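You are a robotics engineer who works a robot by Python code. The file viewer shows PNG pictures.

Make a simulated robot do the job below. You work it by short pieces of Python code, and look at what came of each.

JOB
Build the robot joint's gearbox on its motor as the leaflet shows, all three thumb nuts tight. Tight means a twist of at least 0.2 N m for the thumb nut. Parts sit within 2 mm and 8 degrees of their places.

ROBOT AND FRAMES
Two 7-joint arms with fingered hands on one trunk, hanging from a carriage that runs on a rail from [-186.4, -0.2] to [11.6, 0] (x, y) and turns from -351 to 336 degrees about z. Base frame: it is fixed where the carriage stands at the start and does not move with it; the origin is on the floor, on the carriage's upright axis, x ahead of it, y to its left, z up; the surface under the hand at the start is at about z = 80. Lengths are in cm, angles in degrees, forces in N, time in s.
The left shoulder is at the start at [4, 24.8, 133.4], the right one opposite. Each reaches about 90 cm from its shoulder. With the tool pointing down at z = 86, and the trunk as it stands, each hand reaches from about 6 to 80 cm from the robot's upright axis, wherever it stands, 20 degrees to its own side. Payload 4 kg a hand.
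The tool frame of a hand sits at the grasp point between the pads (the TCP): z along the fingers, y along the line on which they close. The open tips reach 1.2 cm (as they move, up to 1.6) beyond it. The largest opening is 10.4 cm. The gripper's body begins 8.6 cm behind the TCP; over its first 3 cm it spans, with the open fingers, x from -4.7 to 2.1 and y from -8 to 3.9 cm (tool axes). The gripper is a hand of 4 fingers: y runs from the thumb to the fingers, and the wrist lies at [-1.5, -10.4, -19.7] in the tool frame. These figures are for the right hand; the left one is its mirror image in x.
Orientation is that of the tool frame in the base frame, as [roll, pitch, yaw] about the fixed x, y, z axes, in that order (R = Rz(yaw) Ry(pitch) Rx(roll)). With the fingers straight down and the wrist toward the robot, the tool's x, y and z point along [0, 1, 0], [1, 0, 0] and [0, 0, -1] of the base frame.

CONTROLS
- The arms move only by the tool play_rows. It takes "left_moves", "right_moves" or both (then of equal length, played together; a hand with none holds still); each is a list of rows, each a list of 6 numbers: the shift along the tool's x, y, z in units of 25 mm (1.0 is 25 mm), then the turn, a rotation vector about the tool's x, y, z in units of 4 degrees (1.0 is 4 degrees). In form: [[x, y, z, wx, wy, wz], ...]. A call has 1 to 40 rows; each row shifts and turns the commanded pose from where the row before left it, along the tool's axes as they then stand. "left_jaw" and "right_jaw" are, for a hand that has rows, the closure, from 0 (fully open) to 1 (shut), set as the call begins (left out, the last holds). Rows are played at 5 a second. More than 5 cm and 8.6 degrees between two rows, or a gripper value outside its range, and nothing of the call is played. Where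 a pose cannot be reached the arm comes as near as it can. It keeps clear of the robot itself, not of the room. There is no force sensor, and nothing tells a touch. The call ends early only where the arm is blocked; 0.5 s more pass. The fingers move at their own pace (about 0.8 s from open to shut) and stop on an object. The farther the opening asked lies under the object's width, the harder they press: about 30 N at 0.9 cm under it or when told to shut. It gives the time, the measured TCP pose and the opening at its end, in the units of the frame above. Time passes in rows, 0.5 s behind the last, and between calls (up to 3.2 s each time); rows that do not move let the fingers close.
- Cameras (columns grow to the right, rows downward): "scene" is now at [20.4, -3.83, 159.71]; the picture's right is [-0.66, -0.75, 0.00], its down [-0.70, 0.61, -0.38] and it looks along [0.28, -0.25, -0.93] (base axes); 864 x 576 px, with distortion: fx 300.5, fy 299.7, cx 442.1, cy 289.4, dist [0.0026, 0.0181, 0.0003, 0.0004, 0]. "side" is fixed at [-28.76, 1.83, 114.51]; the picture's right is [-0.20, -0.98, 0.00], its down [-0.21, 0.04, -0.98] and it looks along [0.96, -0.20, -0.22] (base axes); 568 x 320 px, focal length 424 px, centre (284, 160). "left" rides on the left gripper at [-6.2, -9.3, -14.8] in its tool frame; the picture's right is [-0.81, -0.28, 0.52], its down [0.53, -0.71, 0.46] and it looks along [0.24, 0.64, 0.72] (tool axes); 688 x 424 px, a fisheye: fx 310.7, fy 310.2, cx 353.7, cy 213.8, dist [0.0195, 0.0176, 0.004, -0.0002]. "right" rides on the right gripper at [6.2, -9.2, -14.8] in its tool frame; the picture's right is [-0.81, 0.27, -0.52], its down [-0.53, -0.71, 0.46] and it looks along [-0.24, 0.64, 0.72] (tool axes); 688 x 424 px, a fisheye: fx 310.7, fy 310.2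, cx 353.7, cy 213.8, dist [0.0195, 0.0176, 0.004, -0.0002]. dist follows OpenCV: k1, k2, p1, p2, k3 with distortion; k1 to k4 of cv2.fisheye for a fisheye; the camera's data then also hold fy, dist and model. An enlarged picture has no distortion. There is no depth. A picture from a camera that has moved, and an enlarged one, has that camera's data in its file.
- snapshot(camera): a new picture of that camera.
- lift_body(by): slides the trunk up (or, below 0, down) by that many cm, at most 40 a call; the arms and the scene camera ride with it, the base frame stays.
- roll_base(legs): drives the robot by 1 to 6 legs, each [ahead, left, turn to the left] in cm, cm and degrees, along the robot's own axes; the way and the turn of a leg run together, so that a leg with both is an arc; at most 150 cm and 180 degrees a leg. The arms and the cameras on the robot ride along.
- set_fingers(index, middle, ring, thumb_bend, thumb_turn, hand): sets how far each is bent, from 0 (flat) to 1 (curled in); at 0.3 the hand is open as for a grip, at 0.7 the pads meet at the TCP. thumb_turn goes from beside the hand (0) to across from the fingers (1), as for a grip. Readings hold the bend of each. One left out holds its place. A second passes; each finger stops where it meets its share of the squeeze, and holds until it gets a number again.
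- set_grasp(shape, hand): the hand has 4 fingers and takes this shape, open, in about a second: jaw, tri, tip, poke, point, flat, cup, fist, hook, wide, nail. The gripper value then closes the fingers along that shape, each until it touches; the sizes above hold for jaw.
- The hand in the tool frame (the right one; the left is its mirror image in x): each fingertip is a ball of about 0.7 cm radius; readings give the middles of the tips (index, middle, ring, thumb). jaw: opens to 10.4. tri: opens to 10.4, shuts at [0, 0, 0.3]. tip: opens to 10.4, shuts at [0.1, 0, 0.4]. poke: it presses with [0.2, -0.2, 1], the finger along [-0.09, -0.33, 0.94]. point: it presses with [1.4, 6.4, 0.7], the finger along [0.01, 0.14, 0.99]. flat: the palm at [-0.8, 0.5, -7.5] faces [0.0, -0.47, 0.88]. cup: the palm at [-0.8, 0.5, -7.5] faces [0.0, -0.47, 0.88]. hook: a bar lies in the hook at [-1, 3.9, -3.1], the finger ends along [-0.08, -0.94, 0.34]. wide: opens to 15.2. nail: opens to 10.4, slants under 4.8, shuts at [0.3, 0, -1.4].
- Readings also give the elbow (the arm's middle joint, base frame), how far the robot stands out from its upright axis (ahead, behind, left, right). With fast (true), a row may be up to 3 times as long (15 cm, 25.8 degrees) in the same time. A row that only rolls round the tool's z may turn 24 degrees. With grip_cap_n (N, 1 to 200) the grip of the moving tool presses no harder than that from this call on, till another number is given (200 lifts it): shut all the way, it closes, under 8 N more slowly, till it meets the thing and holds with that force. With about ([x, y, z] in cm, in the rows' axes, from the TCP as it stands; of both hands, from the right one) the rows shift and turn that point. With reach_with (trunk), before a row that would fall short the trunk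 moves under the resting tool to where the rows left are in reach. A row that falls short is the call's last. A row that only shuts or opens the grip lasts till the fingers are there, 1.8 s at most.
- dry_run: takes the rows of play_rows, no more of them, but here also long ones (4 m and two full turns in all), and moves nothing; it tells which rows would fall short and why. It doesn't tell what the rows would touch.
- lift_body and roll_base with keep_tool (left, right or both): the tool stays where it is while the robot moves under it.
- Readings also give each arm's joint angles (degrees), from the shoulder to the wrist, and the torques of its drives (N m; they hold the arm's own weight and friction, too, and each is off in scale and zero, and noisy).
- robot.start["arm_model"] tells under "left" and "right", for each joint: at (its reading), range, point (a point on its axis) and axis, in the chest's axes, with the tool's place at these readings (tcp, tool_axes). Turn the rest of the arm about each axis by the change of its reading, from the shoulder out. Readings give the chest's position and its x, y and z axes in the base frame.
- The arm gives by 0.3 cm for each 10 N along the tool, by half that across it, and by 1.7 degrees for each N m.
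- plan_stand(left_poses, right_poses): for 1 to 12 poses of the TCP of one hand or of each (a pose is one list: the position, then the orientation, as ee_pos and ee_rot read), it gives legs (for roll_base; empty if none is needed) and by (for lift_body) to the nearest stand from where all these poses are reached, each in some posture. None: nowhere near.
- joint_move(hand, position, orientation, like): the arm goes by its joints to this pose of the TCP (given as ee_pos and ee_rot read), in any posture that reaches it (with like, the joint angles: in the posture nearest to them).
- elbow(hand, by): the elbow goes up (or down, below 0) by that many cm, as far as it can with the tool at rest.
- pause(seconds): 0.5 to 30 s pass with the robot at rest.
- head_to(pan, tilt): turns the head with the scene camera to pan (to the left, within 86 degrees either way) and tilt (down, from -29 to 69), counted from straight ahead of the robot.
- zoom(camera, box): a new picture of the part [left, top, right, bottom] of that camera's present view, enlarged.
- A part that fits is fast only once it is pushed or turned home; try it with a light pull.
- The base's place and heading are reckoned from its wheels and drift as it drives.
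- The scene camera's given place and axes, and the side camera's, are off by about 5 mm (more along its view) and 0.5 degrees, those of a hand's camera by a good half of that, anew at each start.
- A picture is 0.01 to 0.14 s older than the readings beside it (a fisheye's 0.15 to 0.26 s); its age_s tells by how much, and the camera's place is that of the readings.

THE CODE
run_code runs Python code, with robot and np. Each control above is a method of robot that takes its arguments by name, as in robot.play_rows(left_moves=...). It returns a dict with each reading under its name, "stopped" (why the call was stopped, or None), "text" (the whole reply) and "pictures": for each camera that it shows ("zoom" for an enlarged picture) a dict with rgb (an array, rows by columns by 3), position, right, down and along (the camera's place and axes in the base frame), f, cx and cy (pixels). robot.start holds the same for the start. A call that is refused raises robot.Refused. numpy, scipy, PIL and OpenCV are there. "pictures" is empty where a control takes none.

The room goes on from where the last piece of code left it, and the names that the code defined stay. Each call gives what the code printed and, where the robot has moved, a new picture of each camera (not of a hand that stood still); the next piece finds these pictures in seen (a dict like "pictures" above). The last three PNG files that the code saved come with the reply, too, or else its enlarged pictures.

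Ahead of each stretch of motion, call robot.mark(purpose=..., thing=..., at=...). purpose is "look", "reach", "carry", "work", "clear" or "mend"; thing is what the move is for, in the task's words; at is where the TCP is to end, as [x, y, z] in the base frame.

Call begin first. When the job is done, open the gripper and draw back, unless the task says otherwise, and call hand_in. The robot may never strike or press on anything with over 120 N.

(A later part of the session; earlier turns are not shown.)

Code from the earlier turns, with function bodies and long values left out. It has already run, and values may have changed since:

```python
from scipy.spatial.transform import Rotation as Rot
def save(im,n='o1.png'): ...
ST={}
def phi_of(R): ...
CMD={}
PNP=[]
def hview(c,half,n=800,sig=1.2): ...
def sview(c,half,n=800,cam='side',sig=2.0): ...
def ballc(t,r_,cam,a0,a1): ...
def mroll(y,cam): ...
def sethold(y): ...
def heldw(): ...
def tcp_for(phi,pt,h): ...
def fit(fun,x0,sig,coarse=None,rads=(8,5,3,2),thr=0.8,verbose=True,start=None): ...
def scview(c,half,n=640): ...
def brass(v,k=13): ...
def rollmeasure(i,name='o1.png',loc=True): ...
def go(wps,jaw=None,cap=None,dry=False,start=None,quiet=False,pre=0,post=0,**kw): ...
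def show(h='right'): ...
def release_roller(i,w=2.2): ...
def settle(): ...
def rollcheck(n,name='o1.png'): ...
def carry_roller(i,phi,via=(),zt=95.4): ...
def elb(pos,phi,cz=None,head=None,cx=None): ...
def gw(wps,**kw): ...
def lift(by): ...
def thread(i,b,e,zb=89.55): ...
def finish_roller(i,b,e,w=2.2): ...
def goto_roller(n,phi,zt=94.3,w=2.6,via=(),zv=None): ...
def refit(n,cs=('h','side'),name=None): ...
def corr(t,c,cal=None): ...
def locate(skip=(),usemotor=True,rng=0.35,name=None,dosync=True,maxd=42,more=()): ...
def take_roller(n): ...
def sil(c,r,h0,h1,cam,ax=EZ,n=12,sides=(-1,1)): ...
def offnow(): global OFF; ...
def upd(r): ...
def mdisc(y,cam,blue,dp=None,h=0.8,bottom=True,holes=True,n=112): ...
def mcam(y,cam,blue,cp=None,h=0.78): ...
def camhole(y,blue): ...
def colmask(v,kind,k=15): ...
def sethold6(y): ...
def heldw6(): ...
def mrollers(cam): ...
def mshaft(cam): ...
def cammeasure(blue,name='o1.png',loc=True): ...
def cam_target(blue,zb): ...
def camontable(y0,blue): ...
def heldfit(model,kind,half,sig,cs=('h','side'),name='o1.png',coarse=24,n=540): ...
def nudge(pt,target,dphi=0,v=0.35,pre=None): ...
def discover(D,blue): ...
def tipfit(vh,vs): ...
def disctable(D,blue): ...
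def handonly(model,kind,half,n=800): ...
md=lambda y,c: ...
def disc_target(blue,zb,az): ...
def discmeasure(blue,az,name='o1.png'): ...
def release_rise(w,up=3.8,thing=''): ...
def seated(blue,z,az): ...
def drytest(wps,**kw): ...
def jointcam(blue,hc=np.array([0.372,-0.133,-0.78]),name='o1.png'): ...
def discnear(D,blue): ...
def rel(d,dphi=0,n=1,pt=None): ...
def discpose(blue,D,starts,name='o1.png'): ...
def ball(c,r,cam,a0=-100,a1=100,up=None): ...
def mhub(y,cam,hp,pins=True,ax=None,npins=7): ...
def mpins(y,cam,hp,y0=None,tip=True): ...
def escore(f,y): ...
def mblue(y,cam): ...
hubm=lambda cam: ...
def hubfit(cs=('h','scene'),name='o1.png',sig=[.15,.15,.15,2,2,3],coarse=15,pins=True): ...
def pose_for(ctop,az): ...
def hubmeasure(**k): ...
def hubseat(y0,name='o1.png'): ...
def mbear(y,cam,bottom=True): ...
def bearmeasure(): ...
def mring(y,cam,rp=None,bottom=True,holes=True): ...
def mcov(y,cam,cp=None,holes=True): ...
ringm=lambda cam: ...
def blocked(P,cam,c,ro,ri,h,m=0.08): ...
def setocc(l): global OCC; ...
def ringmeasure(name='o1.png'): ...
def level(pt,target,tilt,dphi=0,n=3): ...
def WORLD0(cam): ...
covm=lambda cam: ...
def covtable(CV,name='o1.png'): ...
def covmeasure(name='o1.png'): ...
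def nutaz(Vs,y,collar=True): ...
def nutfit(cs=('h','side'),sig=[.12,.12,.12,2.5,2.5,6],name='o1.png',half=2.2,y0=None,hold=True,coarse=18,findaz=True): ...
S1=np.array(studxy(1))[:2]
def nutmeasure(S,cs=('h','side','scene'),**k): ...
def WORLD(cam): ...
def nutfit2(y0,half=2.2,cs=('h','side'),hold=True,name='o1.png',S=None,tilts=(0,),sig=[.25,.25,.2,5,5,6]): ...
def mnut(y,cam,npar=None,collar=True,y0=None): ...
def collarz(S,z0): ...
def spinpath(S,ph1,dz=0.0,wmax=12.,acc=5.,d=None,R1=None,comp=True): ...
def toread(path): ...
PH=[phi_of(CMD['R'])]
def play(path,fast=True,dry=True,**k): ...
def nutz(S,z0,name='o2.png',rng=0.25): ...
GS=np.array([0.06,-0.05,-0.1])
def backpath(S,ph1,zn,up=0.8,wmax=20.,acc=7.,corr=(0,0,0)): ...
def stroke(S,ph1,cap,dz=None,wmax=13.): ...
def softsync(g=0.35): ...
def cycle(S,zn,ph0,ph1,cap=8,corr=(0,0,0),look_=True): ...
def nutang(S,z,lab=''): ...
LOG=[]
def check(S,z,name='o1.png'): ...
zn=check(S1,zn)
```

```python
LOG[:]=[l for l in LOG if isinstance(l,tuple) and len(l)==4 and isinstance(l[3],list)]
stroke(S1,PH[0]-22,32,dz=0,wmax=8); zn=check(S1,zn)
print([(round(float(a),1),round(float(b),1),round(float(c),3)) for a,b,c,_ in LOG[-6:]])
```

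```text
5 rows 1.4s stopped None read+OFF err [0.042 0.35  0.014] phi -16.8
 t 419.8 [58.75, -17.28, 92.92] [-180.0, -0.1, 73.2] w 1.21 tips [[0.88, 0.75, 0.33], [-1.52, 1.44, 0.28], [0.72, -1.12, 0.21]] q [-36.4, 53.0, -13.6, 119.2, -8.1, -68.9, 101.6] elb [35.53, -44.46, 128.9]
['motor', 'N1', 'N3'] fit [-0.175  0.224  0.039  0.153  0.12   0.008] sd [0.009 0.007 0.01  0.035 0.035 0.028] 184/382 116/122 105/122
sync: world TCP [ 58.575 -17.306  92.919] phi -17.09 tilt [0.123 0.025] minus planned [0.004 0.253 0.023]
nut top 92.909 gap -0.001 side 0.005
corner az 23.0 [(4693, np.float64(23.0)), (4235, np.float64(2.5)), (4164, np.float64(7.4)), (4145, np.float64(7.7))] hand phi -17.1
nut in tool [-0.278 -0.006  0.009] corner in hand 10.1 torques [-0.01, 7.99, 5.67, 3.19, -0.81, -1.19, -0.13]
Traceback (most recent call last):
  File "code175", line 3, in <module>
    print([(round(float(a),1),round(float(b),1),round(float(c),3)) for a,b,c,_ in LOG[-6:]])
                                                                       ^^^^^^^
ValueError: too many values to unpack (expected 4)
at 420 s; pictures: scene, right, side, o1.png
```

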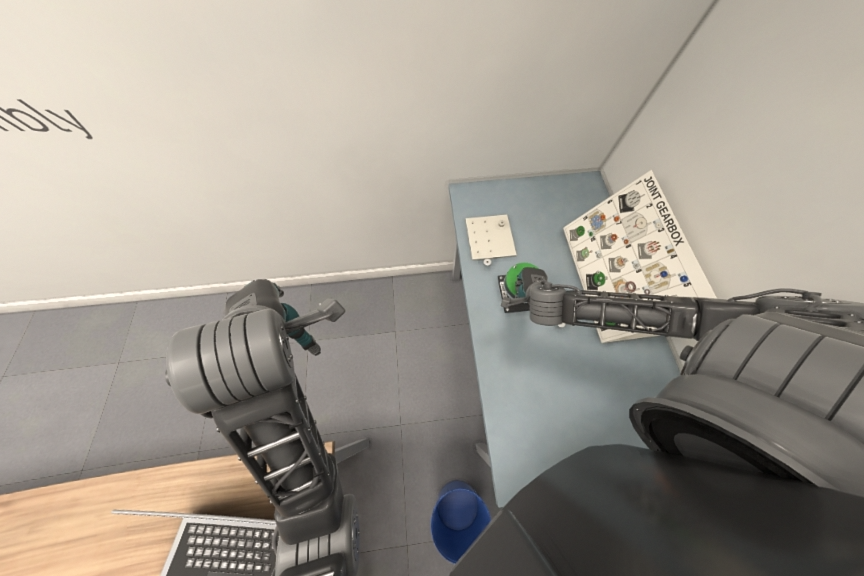

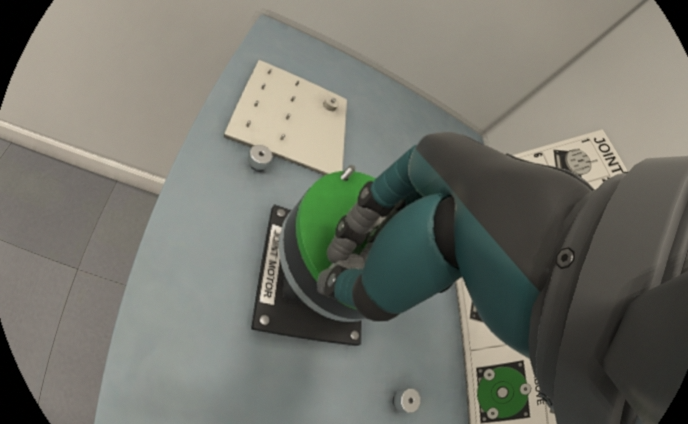

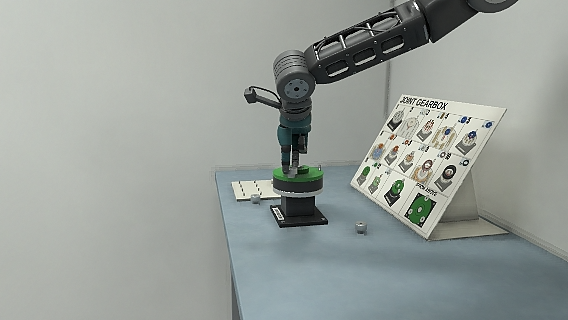

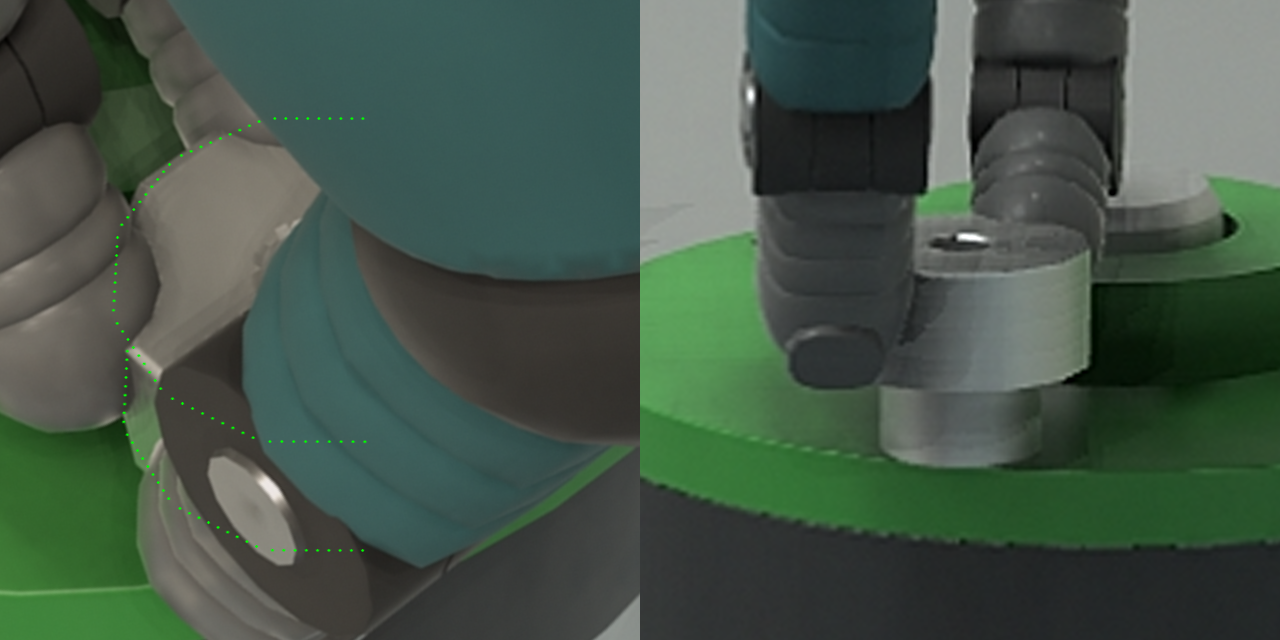

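```python
am=robot.start['arm_model']['right']; print(am)
c=np.r_[S1,92.3]
v1=hview(c,2.6,700); v2=sview(np.r_[S1,91.6],2.2,700)
save(np.hstack([v1['rgb'],v2['rgb']]),'o1.png')
print([ (type(l),len(l)) for l in LOG][-8:])
```

```text
{'at': [16.69, 82.62, -5.52, 141.78, 64.99, -79.99, 53.04], 'range': [[-66.0, 170.0], [-23.0, 147.0], [-147.0, 147.0], [2.0, 144.0], [-164.0, 164.0], [-115.0, 115.0], [-172.0, 172.0]], 'point': [[4.0, -17.65, 0.0], [4.0, -24.83, 0.0], [4.36, -34.48, -1.2], [8.21, -56.97, -3.39], [17.16, -49.98, -0.72], [30.97, -31.17, 4.47], [34.28, -31.17, 0.08]], 'axis': [[0.0, -1.0, 0.0], [-0.9579, 0.0, -0.2872], [0.0369, -0.9917, -0.1231], [-0.1914, -0.1279, 0.9731], [0.5778, 0.7867, 0.2171], [0.6381, -0.6013, 0.4809], [0.6016, -0.0005, -0.7988]], 'slides': [False, False, False, False, False, False, False], 'tcp': [41.41, -29.68, -15.26], 'tool_axes': [[0.0003, 1.0, -0.0004], [1.0, -0.0003, -0.0002], [-0.0002, -0.0004, -1.0]]}
[(<class 'tuple'>, 4), (<class 'tuple'>, 4), (<class 'tuple'>, 4), (<class 'tuple'>, 4), (<class 'dict'>, 28), (<class 'dict'>, 27), (<class 'tuple'>, 4)]
at 420 s; pictures: o1.png
```

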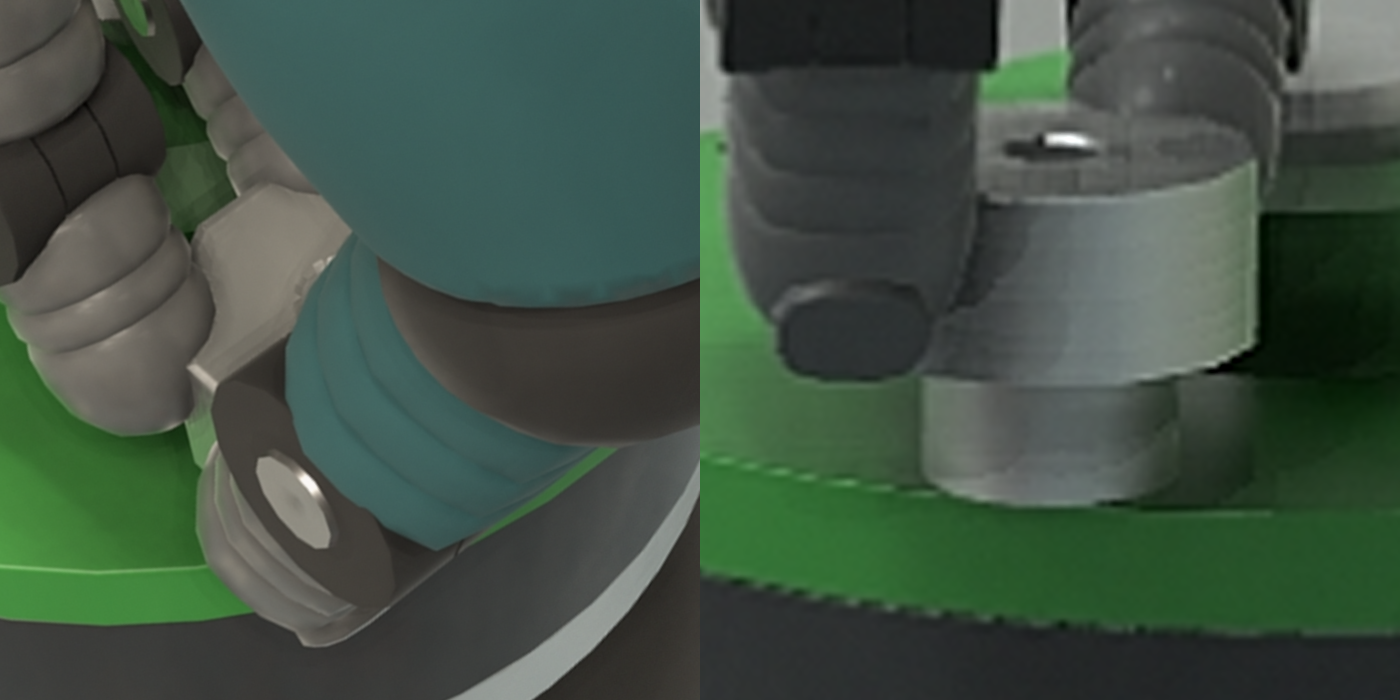

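```python
r=robot.snapshot(camera='side'); print([k for k in r.keys()]); print(r['text'][:1500])
def fkj(q):
    am=robot.start['arm_model']['right']; P=np.array(am['point'],float); A=np.array(am['axis'],float); A/=np.linalg.norm(A,axis=1)[:,None]; tcp=np.array(am['tcp'],float); Rt=np.array(am['tool_axes'],float).T
    for i in range(7):
        Rr=Rot.from_rotvec(A[i]*np.radians(q[i]-am['at'][i])).as_matrix(); o=P[i].copy()
        P[i+1:]=(P[i+1:]-o)@Rr.T+o; A[i+1:]=A[i+1:]@Rr.T; tcp=Rr@(tcp-o)+o; Rt=Rr@Rt
    J=np.array([np.r_[Rt.T@np.cross(A[i],(tcp-P[i])/100),Rt.T@A[i]] for i in range(7)])
    return J,tcp,Rt
J,t_,R_=fkj(ST['right_joint angles']); print(np.round(J,3)); 
print(np.sqrt(np.diag(np.linalg.inv(J.T@np.diag(1/np.array([.4,.4,.4,.3,.08,.05,.04])**2)@J))))
```

```text
['stopped', 'text', 'taken', 'pictures']
taken
[[ 0.427  0.332 -0.248 -0.614  0.79  -0.001]
 [-0.098  0.287 -0.134 -0.635 -0.494 -0.594]
 [ 0.084  0.463 -0.258 -0.773  0.41   0.484]
 [ 0.38  -0.213 -0.258  0.152  0.861 -0.486]
 [-0.029 -0.175  0.095  0.915  0.062  0.398]
 [ 0.216 -0.049  0.009  0.203  0.782 -0.589]
 [ 0.035  0.012 -0.009  0.     0.602  0.799]]
[1.974 0.877 1.627 0.269 0.377 0.211]
at 420 s; pictures: none, as the robot has not moved
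```

```python
print(ST['right_bend'])
NL=[]
robot.mark(purpose='work',thing='thumb nut',at=[float(S1[0]),float(S1[1]),92.8])
path=backpath(S1,75,zn); PH.append(75.); play(path,right_jaw=1-3.7/10.4)
settle(); setocc([(np.r_[S1,zn],1.3,-1,2.1)]); locate(); e=CMD['R'].T@(np.r_[S1,zn]-CMD['p']); print('nut in tool',e)
z=nutz(S1,zn,rng=0.1); a,im=nutang(S1,z); save(im,'o1.png'); softsync()
```

```text
[0.7, 0.64, 1.0, 0.65, 0.98]
10 rows 2.4s stopped None read+OFF err [ 0.042 -0.242  0.091] phi 75.0
 t 422.7 [58.5, -18.11, 92.91] [-179.7, 0.2, 165.0] w 3.9 tips [[0.9, 2.57, 0.32], [-0.85, 2.57, 0.3], [0.02, -2.59, 0.28]] q [-45.3, 83.3, -13.7, 105.7, -36.1, 6.1, 86.4] elb [46.28, -45.35, 141.99]
['motor'] fit [ 0.055  0.383 -0.071  0.052 -0.136 -0.013] sd [0.008 0.011 0.016 0.084 0.073 0.109] 267/381
sync: world TCP [ 58.585 -17.707  92.849] phi 74.79 tilt [-0.264 -0.154] minus planned [ 0.027 -0.17   0.04 ]
nut in tool [ 0.13   0.107 -0.061]
nut top 92.924 gap 0.014 side 0.000
corner az 12.7 [(9793, np.float64(12.7)), (9776, np.float64(6.3)), (9660, np.float64(6.8)), (9642, np.float64(6.8))] hand phi 74.8
at 423 s; pictures: scene, right, side, o2.png, o1.png
```

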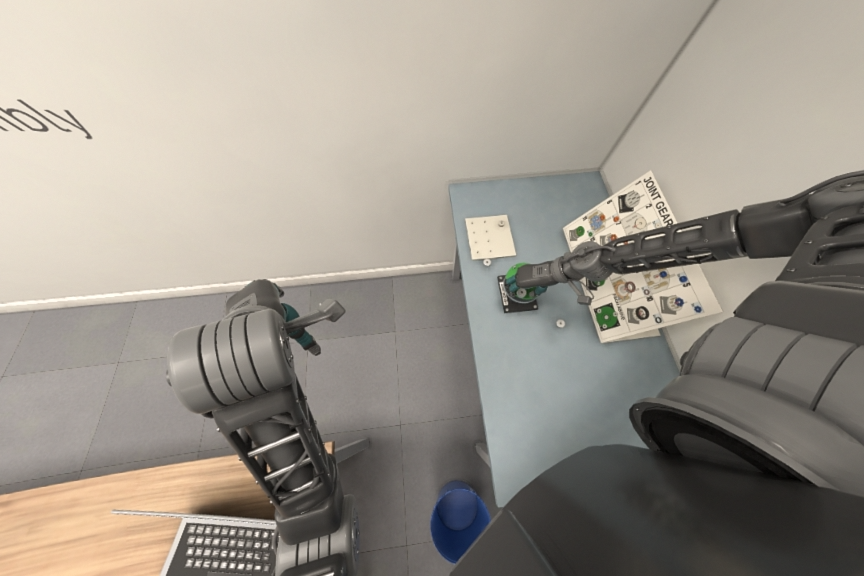

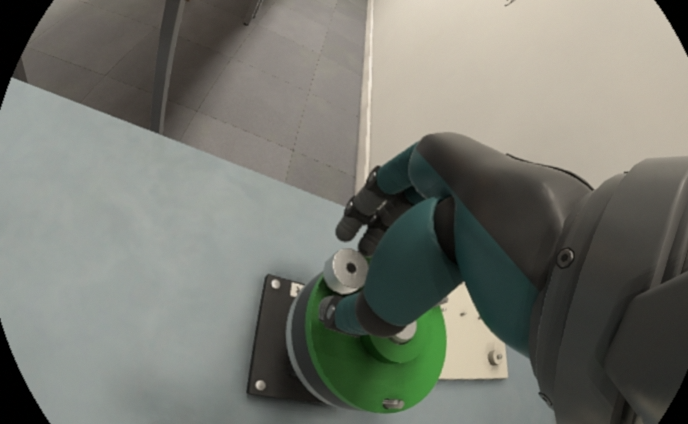

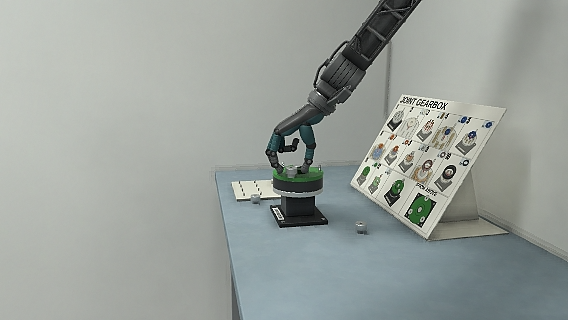

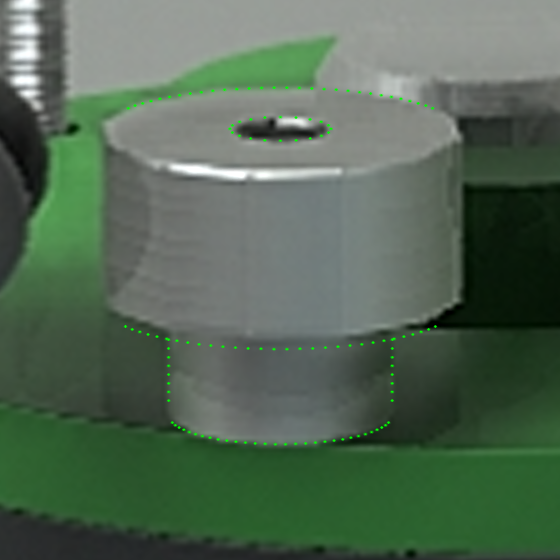

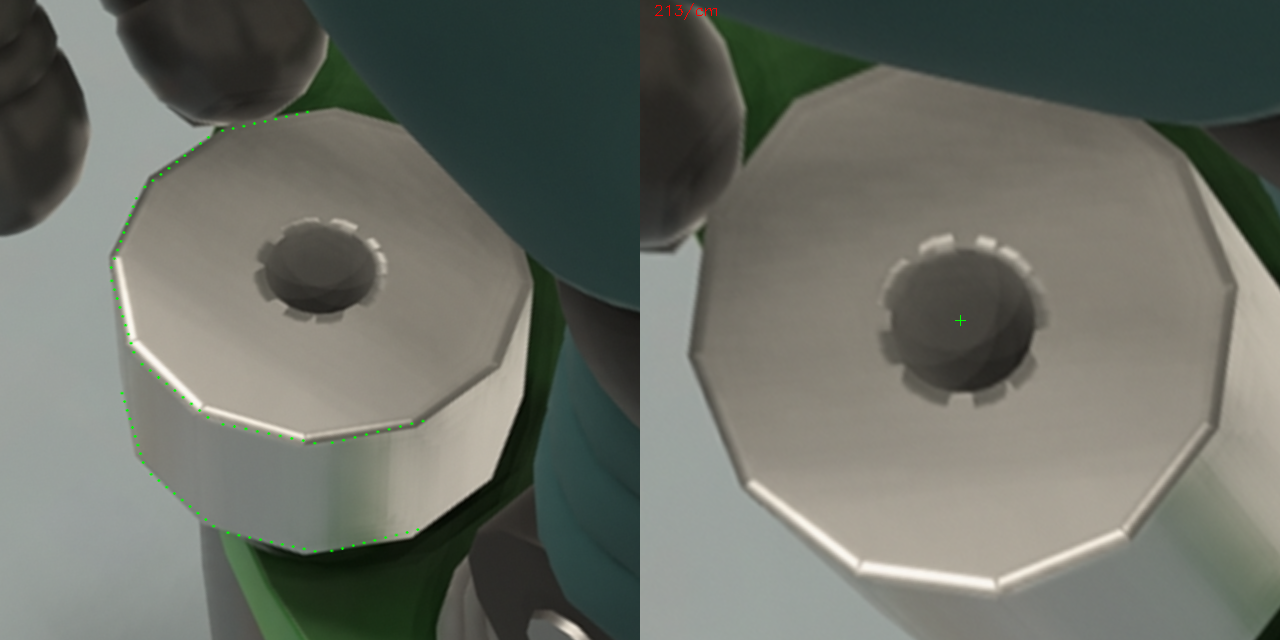

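```python
def check2(S,z,name='o1.png'):
    settle(); setocc([(np.r_[S,z],1.3,-1,2.1)]); locate(); phw=phi_of(PNP[-1]['world'][1]); pw,Rw=PNP[-1]['world']; z2=nutz(S,z,name=None,rng=0.1); e=Rw.T@(np.r_[S,z]-pw); a,im=nutang(S,z)
    T_=np.array(ST['right_fingertips'])[[0,1,3]]; d=T_[:,:2]-e[:2]; ang=np.degrees(np.arctan2(-d[:,0]*[1,1,-1],d[:,1]*[1,1,-1]))
    NL.append(dict(ph=phw,a=a,z=z2,tips=T_,e=e,tq=ST['right_joint torques'],im=im)); print('nut in tool',e,'corner in hand %.1f'%((a-phw)%30),'tips x',T_[:,0],'fwd angle',np.round(ang,1),'dist',np.round(np.linalg.norm(d,axis=1),2),'bend',ST['right_bend']); softsync()
    save(np.hstack([im,sview(np.r_[S,z-0.8],3.2,640)['rgb']]),name); return z2
im0=im.copy()
stroke(S1,PH[0]-20,16,dz=0,wmax=8); check2(S1,92.915)
```

```text
5 rows 2.5s stopped None read+OFF err [-0.123  0.06  -0.062] phi 55.3
 t 425.7 [58.34, -17.81, 92.77] [-180.0, 0.2, 145.3] w 2.1 tips [[0.81, 1.5, 0.34], [-0.92, 1.82, 0.32], [-0.01, -1.51, 0.3]] q [-52.6, 81.7, -8.9, 110.9, -27.8, -10.6, 91.4] elb [45.19, -45.8, 141.48]
['motor'] fit [ 0.048  0.162  0.016 -0.051 -0.114 -0.073] sd [0.011 0.013 0.02  0.101 0.077 0.135] 234/382
sync: world TCP [ 58.398 -17.668  92.796] phi 55.23 tilt [-0.165 -0.278] minus planned [-0.155 -0.046 -0.028]
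nut top 92.912 gap 0.002 side 0.003
corner az 6.4 [(8928, np.float64(6.4)), (8852, np.float64(4.2)), (8778, np.float64(7.2)), (8592, np.float64(14.9))] hand phi 55.2
nut in tool [-0.018  0.132 -0.119] corner in hand 11.2 tips x [ 0.92 -0.92 -0.01] fwd angle [-34.   28.1   0.3] dist [1.68 1.91 1.64] bend [0.65, 0.62, 1.0, 0.63, 1.0]
at 426 s; pictures: scene, right, side, o1.png
```

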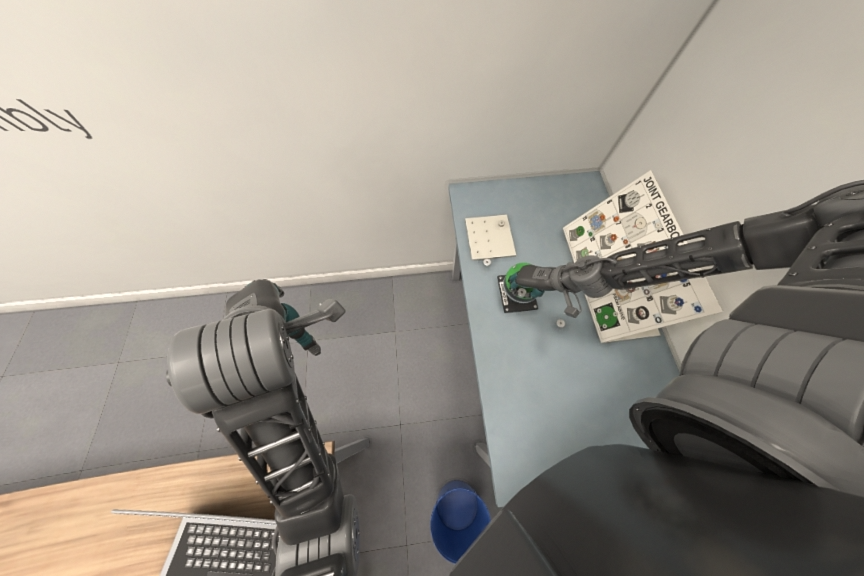

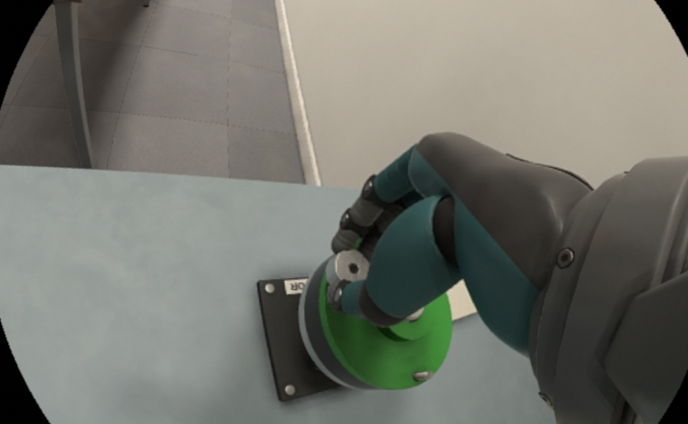

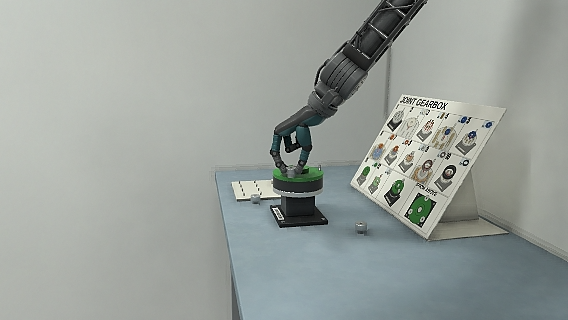

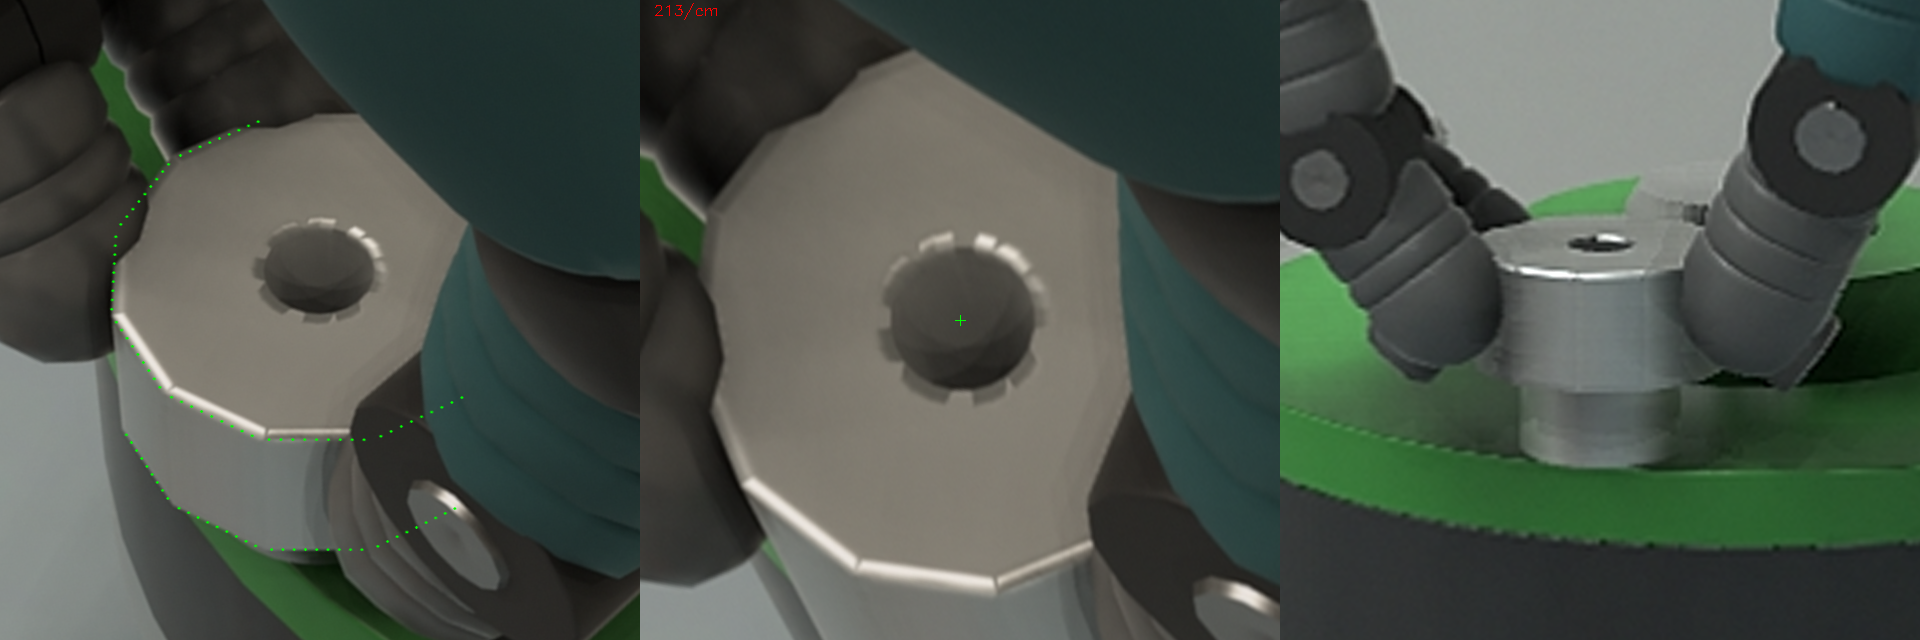

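```python
show()
stroke(S1,PH[0]-20,22,dz=0,wmax=8); check2(S1,92.915)
```

```text
t 426.2 [58.35, -17.83, 92.78] [-180.0, 0.2, 145.3] w 2.02 tips [[0.92, 1.52, 0.2], [-0.92, 1.82, 0.32], [-0.01, -1.51, 0.3]] q [-52.6, 81.7, -8.9, 110.9, -27.8, -10.7, 91.4] elb [45.19, -45.8, 141.48]
5 rows 1.5s stopped None read+OFF err [-0.092  0.05   0.006] phi 35.3
 t 427.7 [58.33, -17.76, 92.83] [-180.0, -0.2, 125.3] w 1.77 tips [[0.92, 1.24, 0.36], [-0.82, 1.81, 0.46], [-0.24, -1.45, 0.2]] q [-50.0, 78.6, -12.0, 115.3, -20.4, -27.0, 96.7] elb [44.25, -46.18, 140.04]
['motor'] fit [-0.014  0.242 -0.029 -0.076 -0.065 -0.04 ] sd [0.012 0.015 0.022 0.105 0.089 0.131] 203/383
sync: world TCP [ 58.346 -17.538  92.801] phi 35.26 tilt [ 0.064 -0.089] minus planned [-0.129  0.1   -0.012]
nut top 92.904 gap -0.006 side 0.003
corner az 24.4 [(9236, np.float64(24.4)), (8570, np.float64(26.5)), (8563, np.float64(26.6)), (7764, np.float64(4.8))] hand phi 35.3
nut in tool [-0.107  0.097 -0.114] corner in hand 19.1 tips x [ 0.92 -0.72 -0.05] fwd angle [-42.   19.5   2.1] dist [1.54 1.84 1.58] bend [0.67, 0.62, 1.0, 0.63, 1.0]
at 428 s; pictures: scene, right, side, o1.png
```

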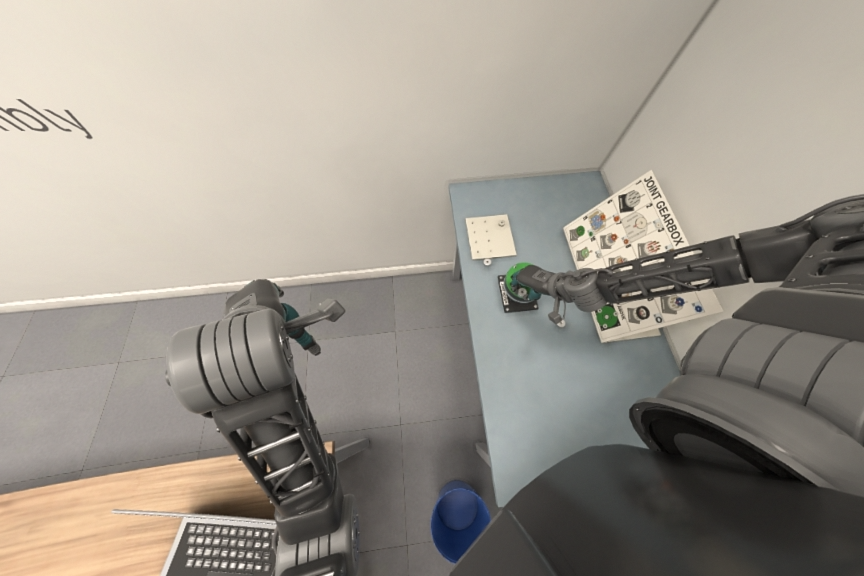

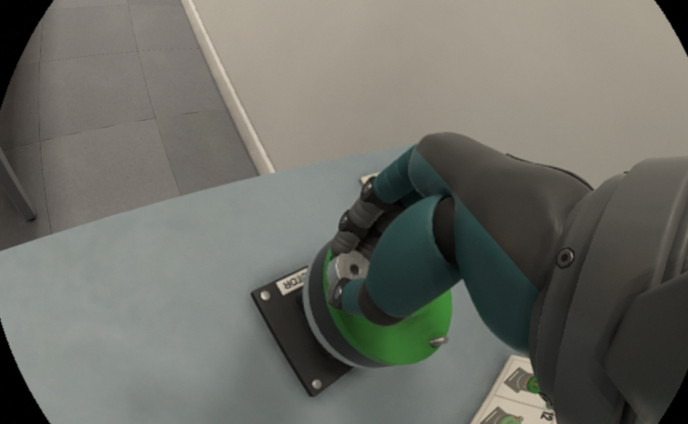

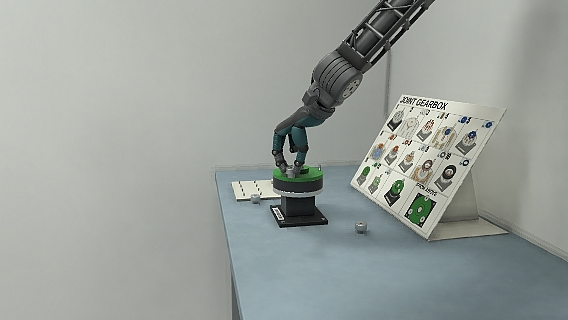

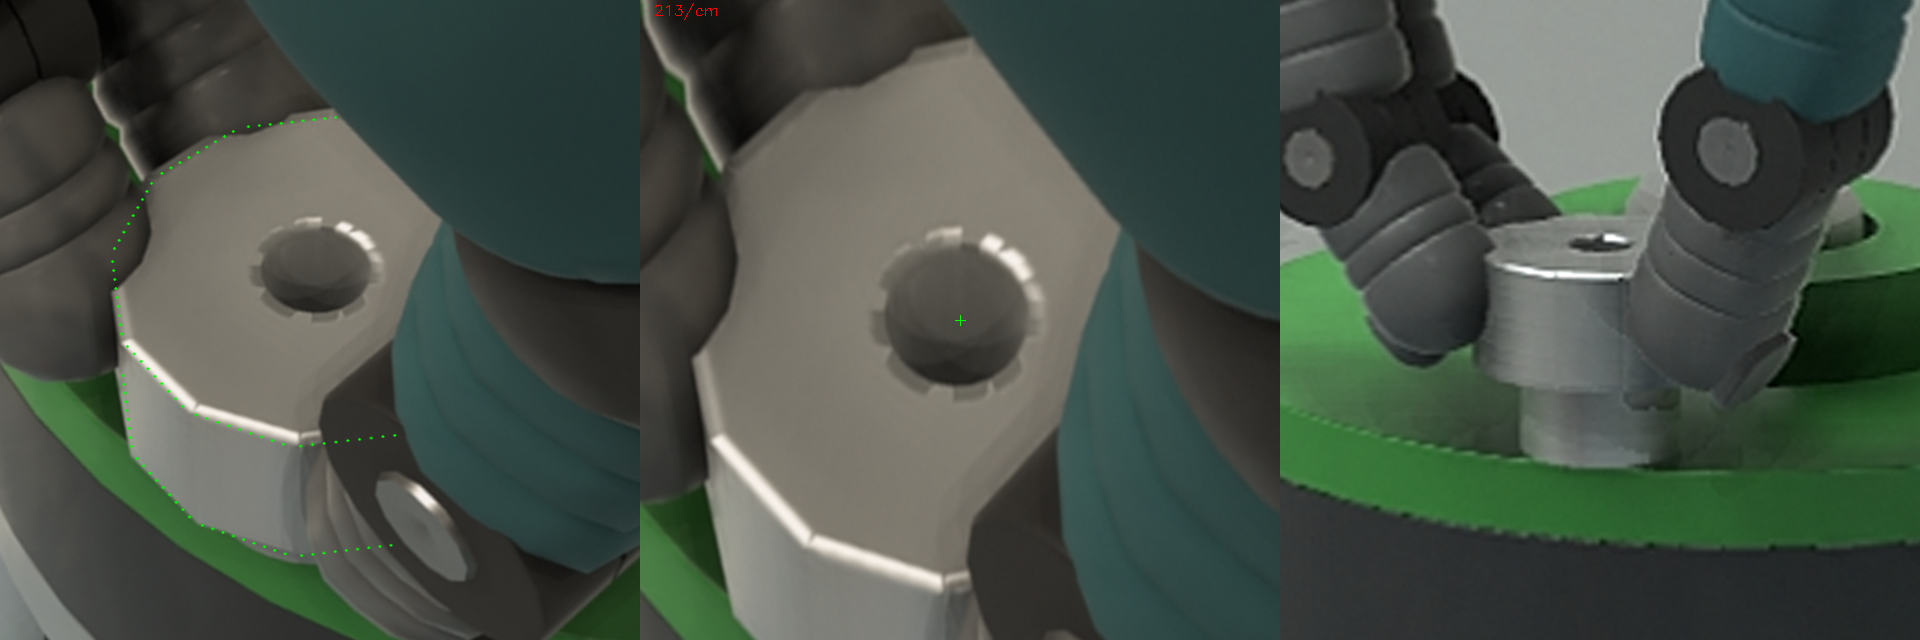

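```python
stroke(S1,PH[0]-20,24,dz=0,wmax=8); check2(S1,92.91)
```

```text
5 rows 1.5s stopped None read+OFF err [-0.16   0.095  0.001] phi 15.3
 t 429.7 [58.27, -17.6, 92.82] [-179.9, 0.0, 105.3] w 1.67 tips [[0.92, 1.24, 0.36], [-0.72, 1.83, 0.46], [-0.05, -1.48, 0.3]] q [-45.3, 70.3, -13.6, 118.4, -12.3, -43.2, 97.0] elb [40.92, -46.58, 136.75]
['motor', 'N1'] fit [ 0.067  0.135 -0.004  0.013  0.006  0.093] sd [0.009 0.009 0.019 0.074 0.062 0.064] 197/381 117/122
sync: world TCP [ 58.337 -17.465  92.816] phi 15.39 tilt [-0.013  0.102] minus planned [-0.084  0.116  0.007]
nut top 92.904 gap -0.006 side 0.002
corner az 7.9 [(8745, np.float64(7.9)), (8732, np.float64(4.0)), (8461, np.float64(9.5)), (8349, np.float64(9.6))] hand phi 15.4
nut in tool [-0.14   0.117 -0.094] corner in hand 22.5 tips x [ 0.92 -0.72 -0.05] fwd angle [-43.3  18.7   3.2] dist [1.54 1.81 1.6 ] bend [0.67, 0.61, 1.0, 0.64, 1.0]
at 430 s; pictures: scene, right, side, o1.png
```

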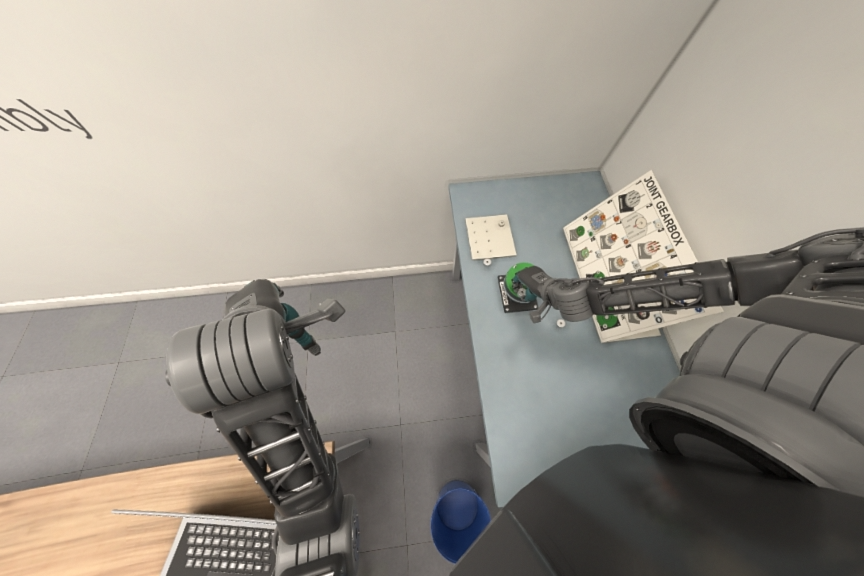

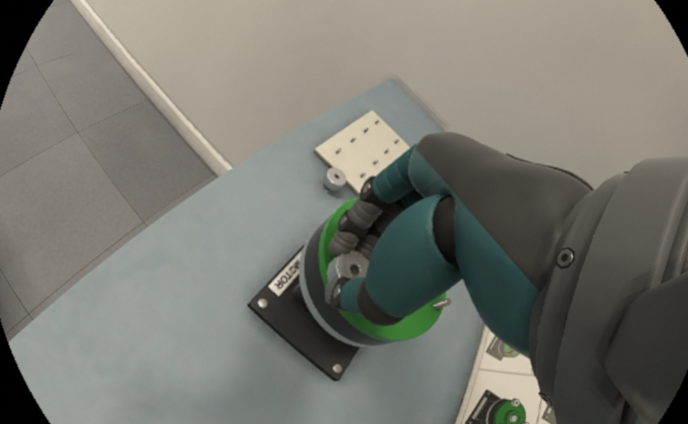

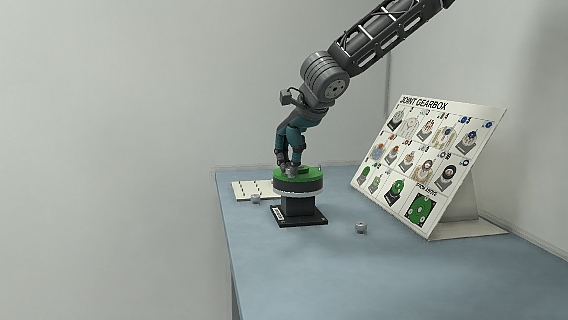

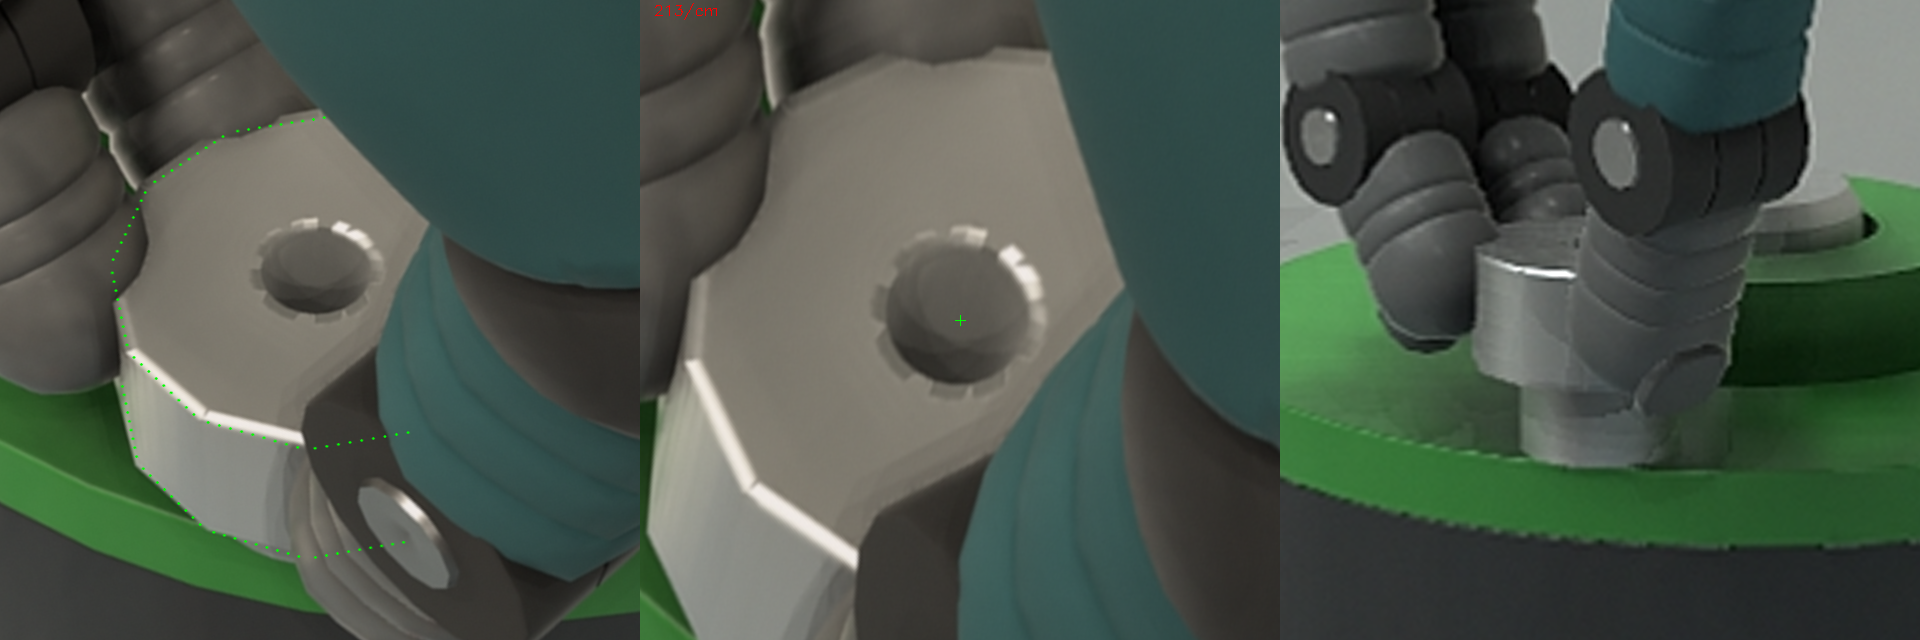

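```python
def stroke2(S,ph1,cap,dz=0,wmax=8.,g=0.7,zero=False):
    e=NL[-1]['e']; d=(e-GS)*[g,g,0]; sp=spinpath(S,ph1,dz,wmax=wmax); n=len(sp)
    path=([(CMD['p'].copy(),CMD['R'].copy())] if zero else [])+[(p+R@d*min(1,(k+1)/min(n,3)),R) for k,(p,R) in enumerate(sp)]; PH.append(float(ph1))
    return play(path,right_jaw=1.0,grip_cap_n=cap)
stroke2(S1,PH[0]-25,26); check2(S1,92.905)
```

```text
4 rows 1.3s stopped None read+OFF err [0.588 0.136 0.009] phi -9.8
 t 431.5 [59.2, -17.6, 92.83] [179.7, 0.2, 80.2] w 1.36 tips [[0.77, 1.03, 0.17], [-0.88, 1.19, 0.24], [1.27, 0.26, -0.41]] q [-37.8, 57.8, -14.6, 119.0, -8.3, -63.4, 101.0] elb [37.37, -45.12, 131.31]
['motor', 'N1'] fit [-0.203 -0.017  0.015 -0.032  0.087  0.094] sd [0.009 0.01  0.019 0.077 0.06  0.067] 197/381 117/122
sync: world TCP [ 59.007 -17.527  92.845] phi -9.90 tilt [-0.2   -0.289] minus planned [0.503 0.135 0.034]
nut top 92.903 gap -0.007 side -0.001
corner az 25.7 [(7544, np.float64(25.7)), (7542, np.float64(25.7)), (7023, np.float64(25.1)), (5543, np.float64(13.4))] hand phi -9.9
nut in tool [-0.132 -0.504 -0.062] corner in hand 5.6 tips x [ 0.71 -0.94  1.42] fwd angle [-30.1  25.9 117.1] dist [1.68 1.85 1.74] bend [0.7, 0.67, 1.0, 0.72, 0.96]
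at 432 s; pictures: scene, right, side, o1.png
```

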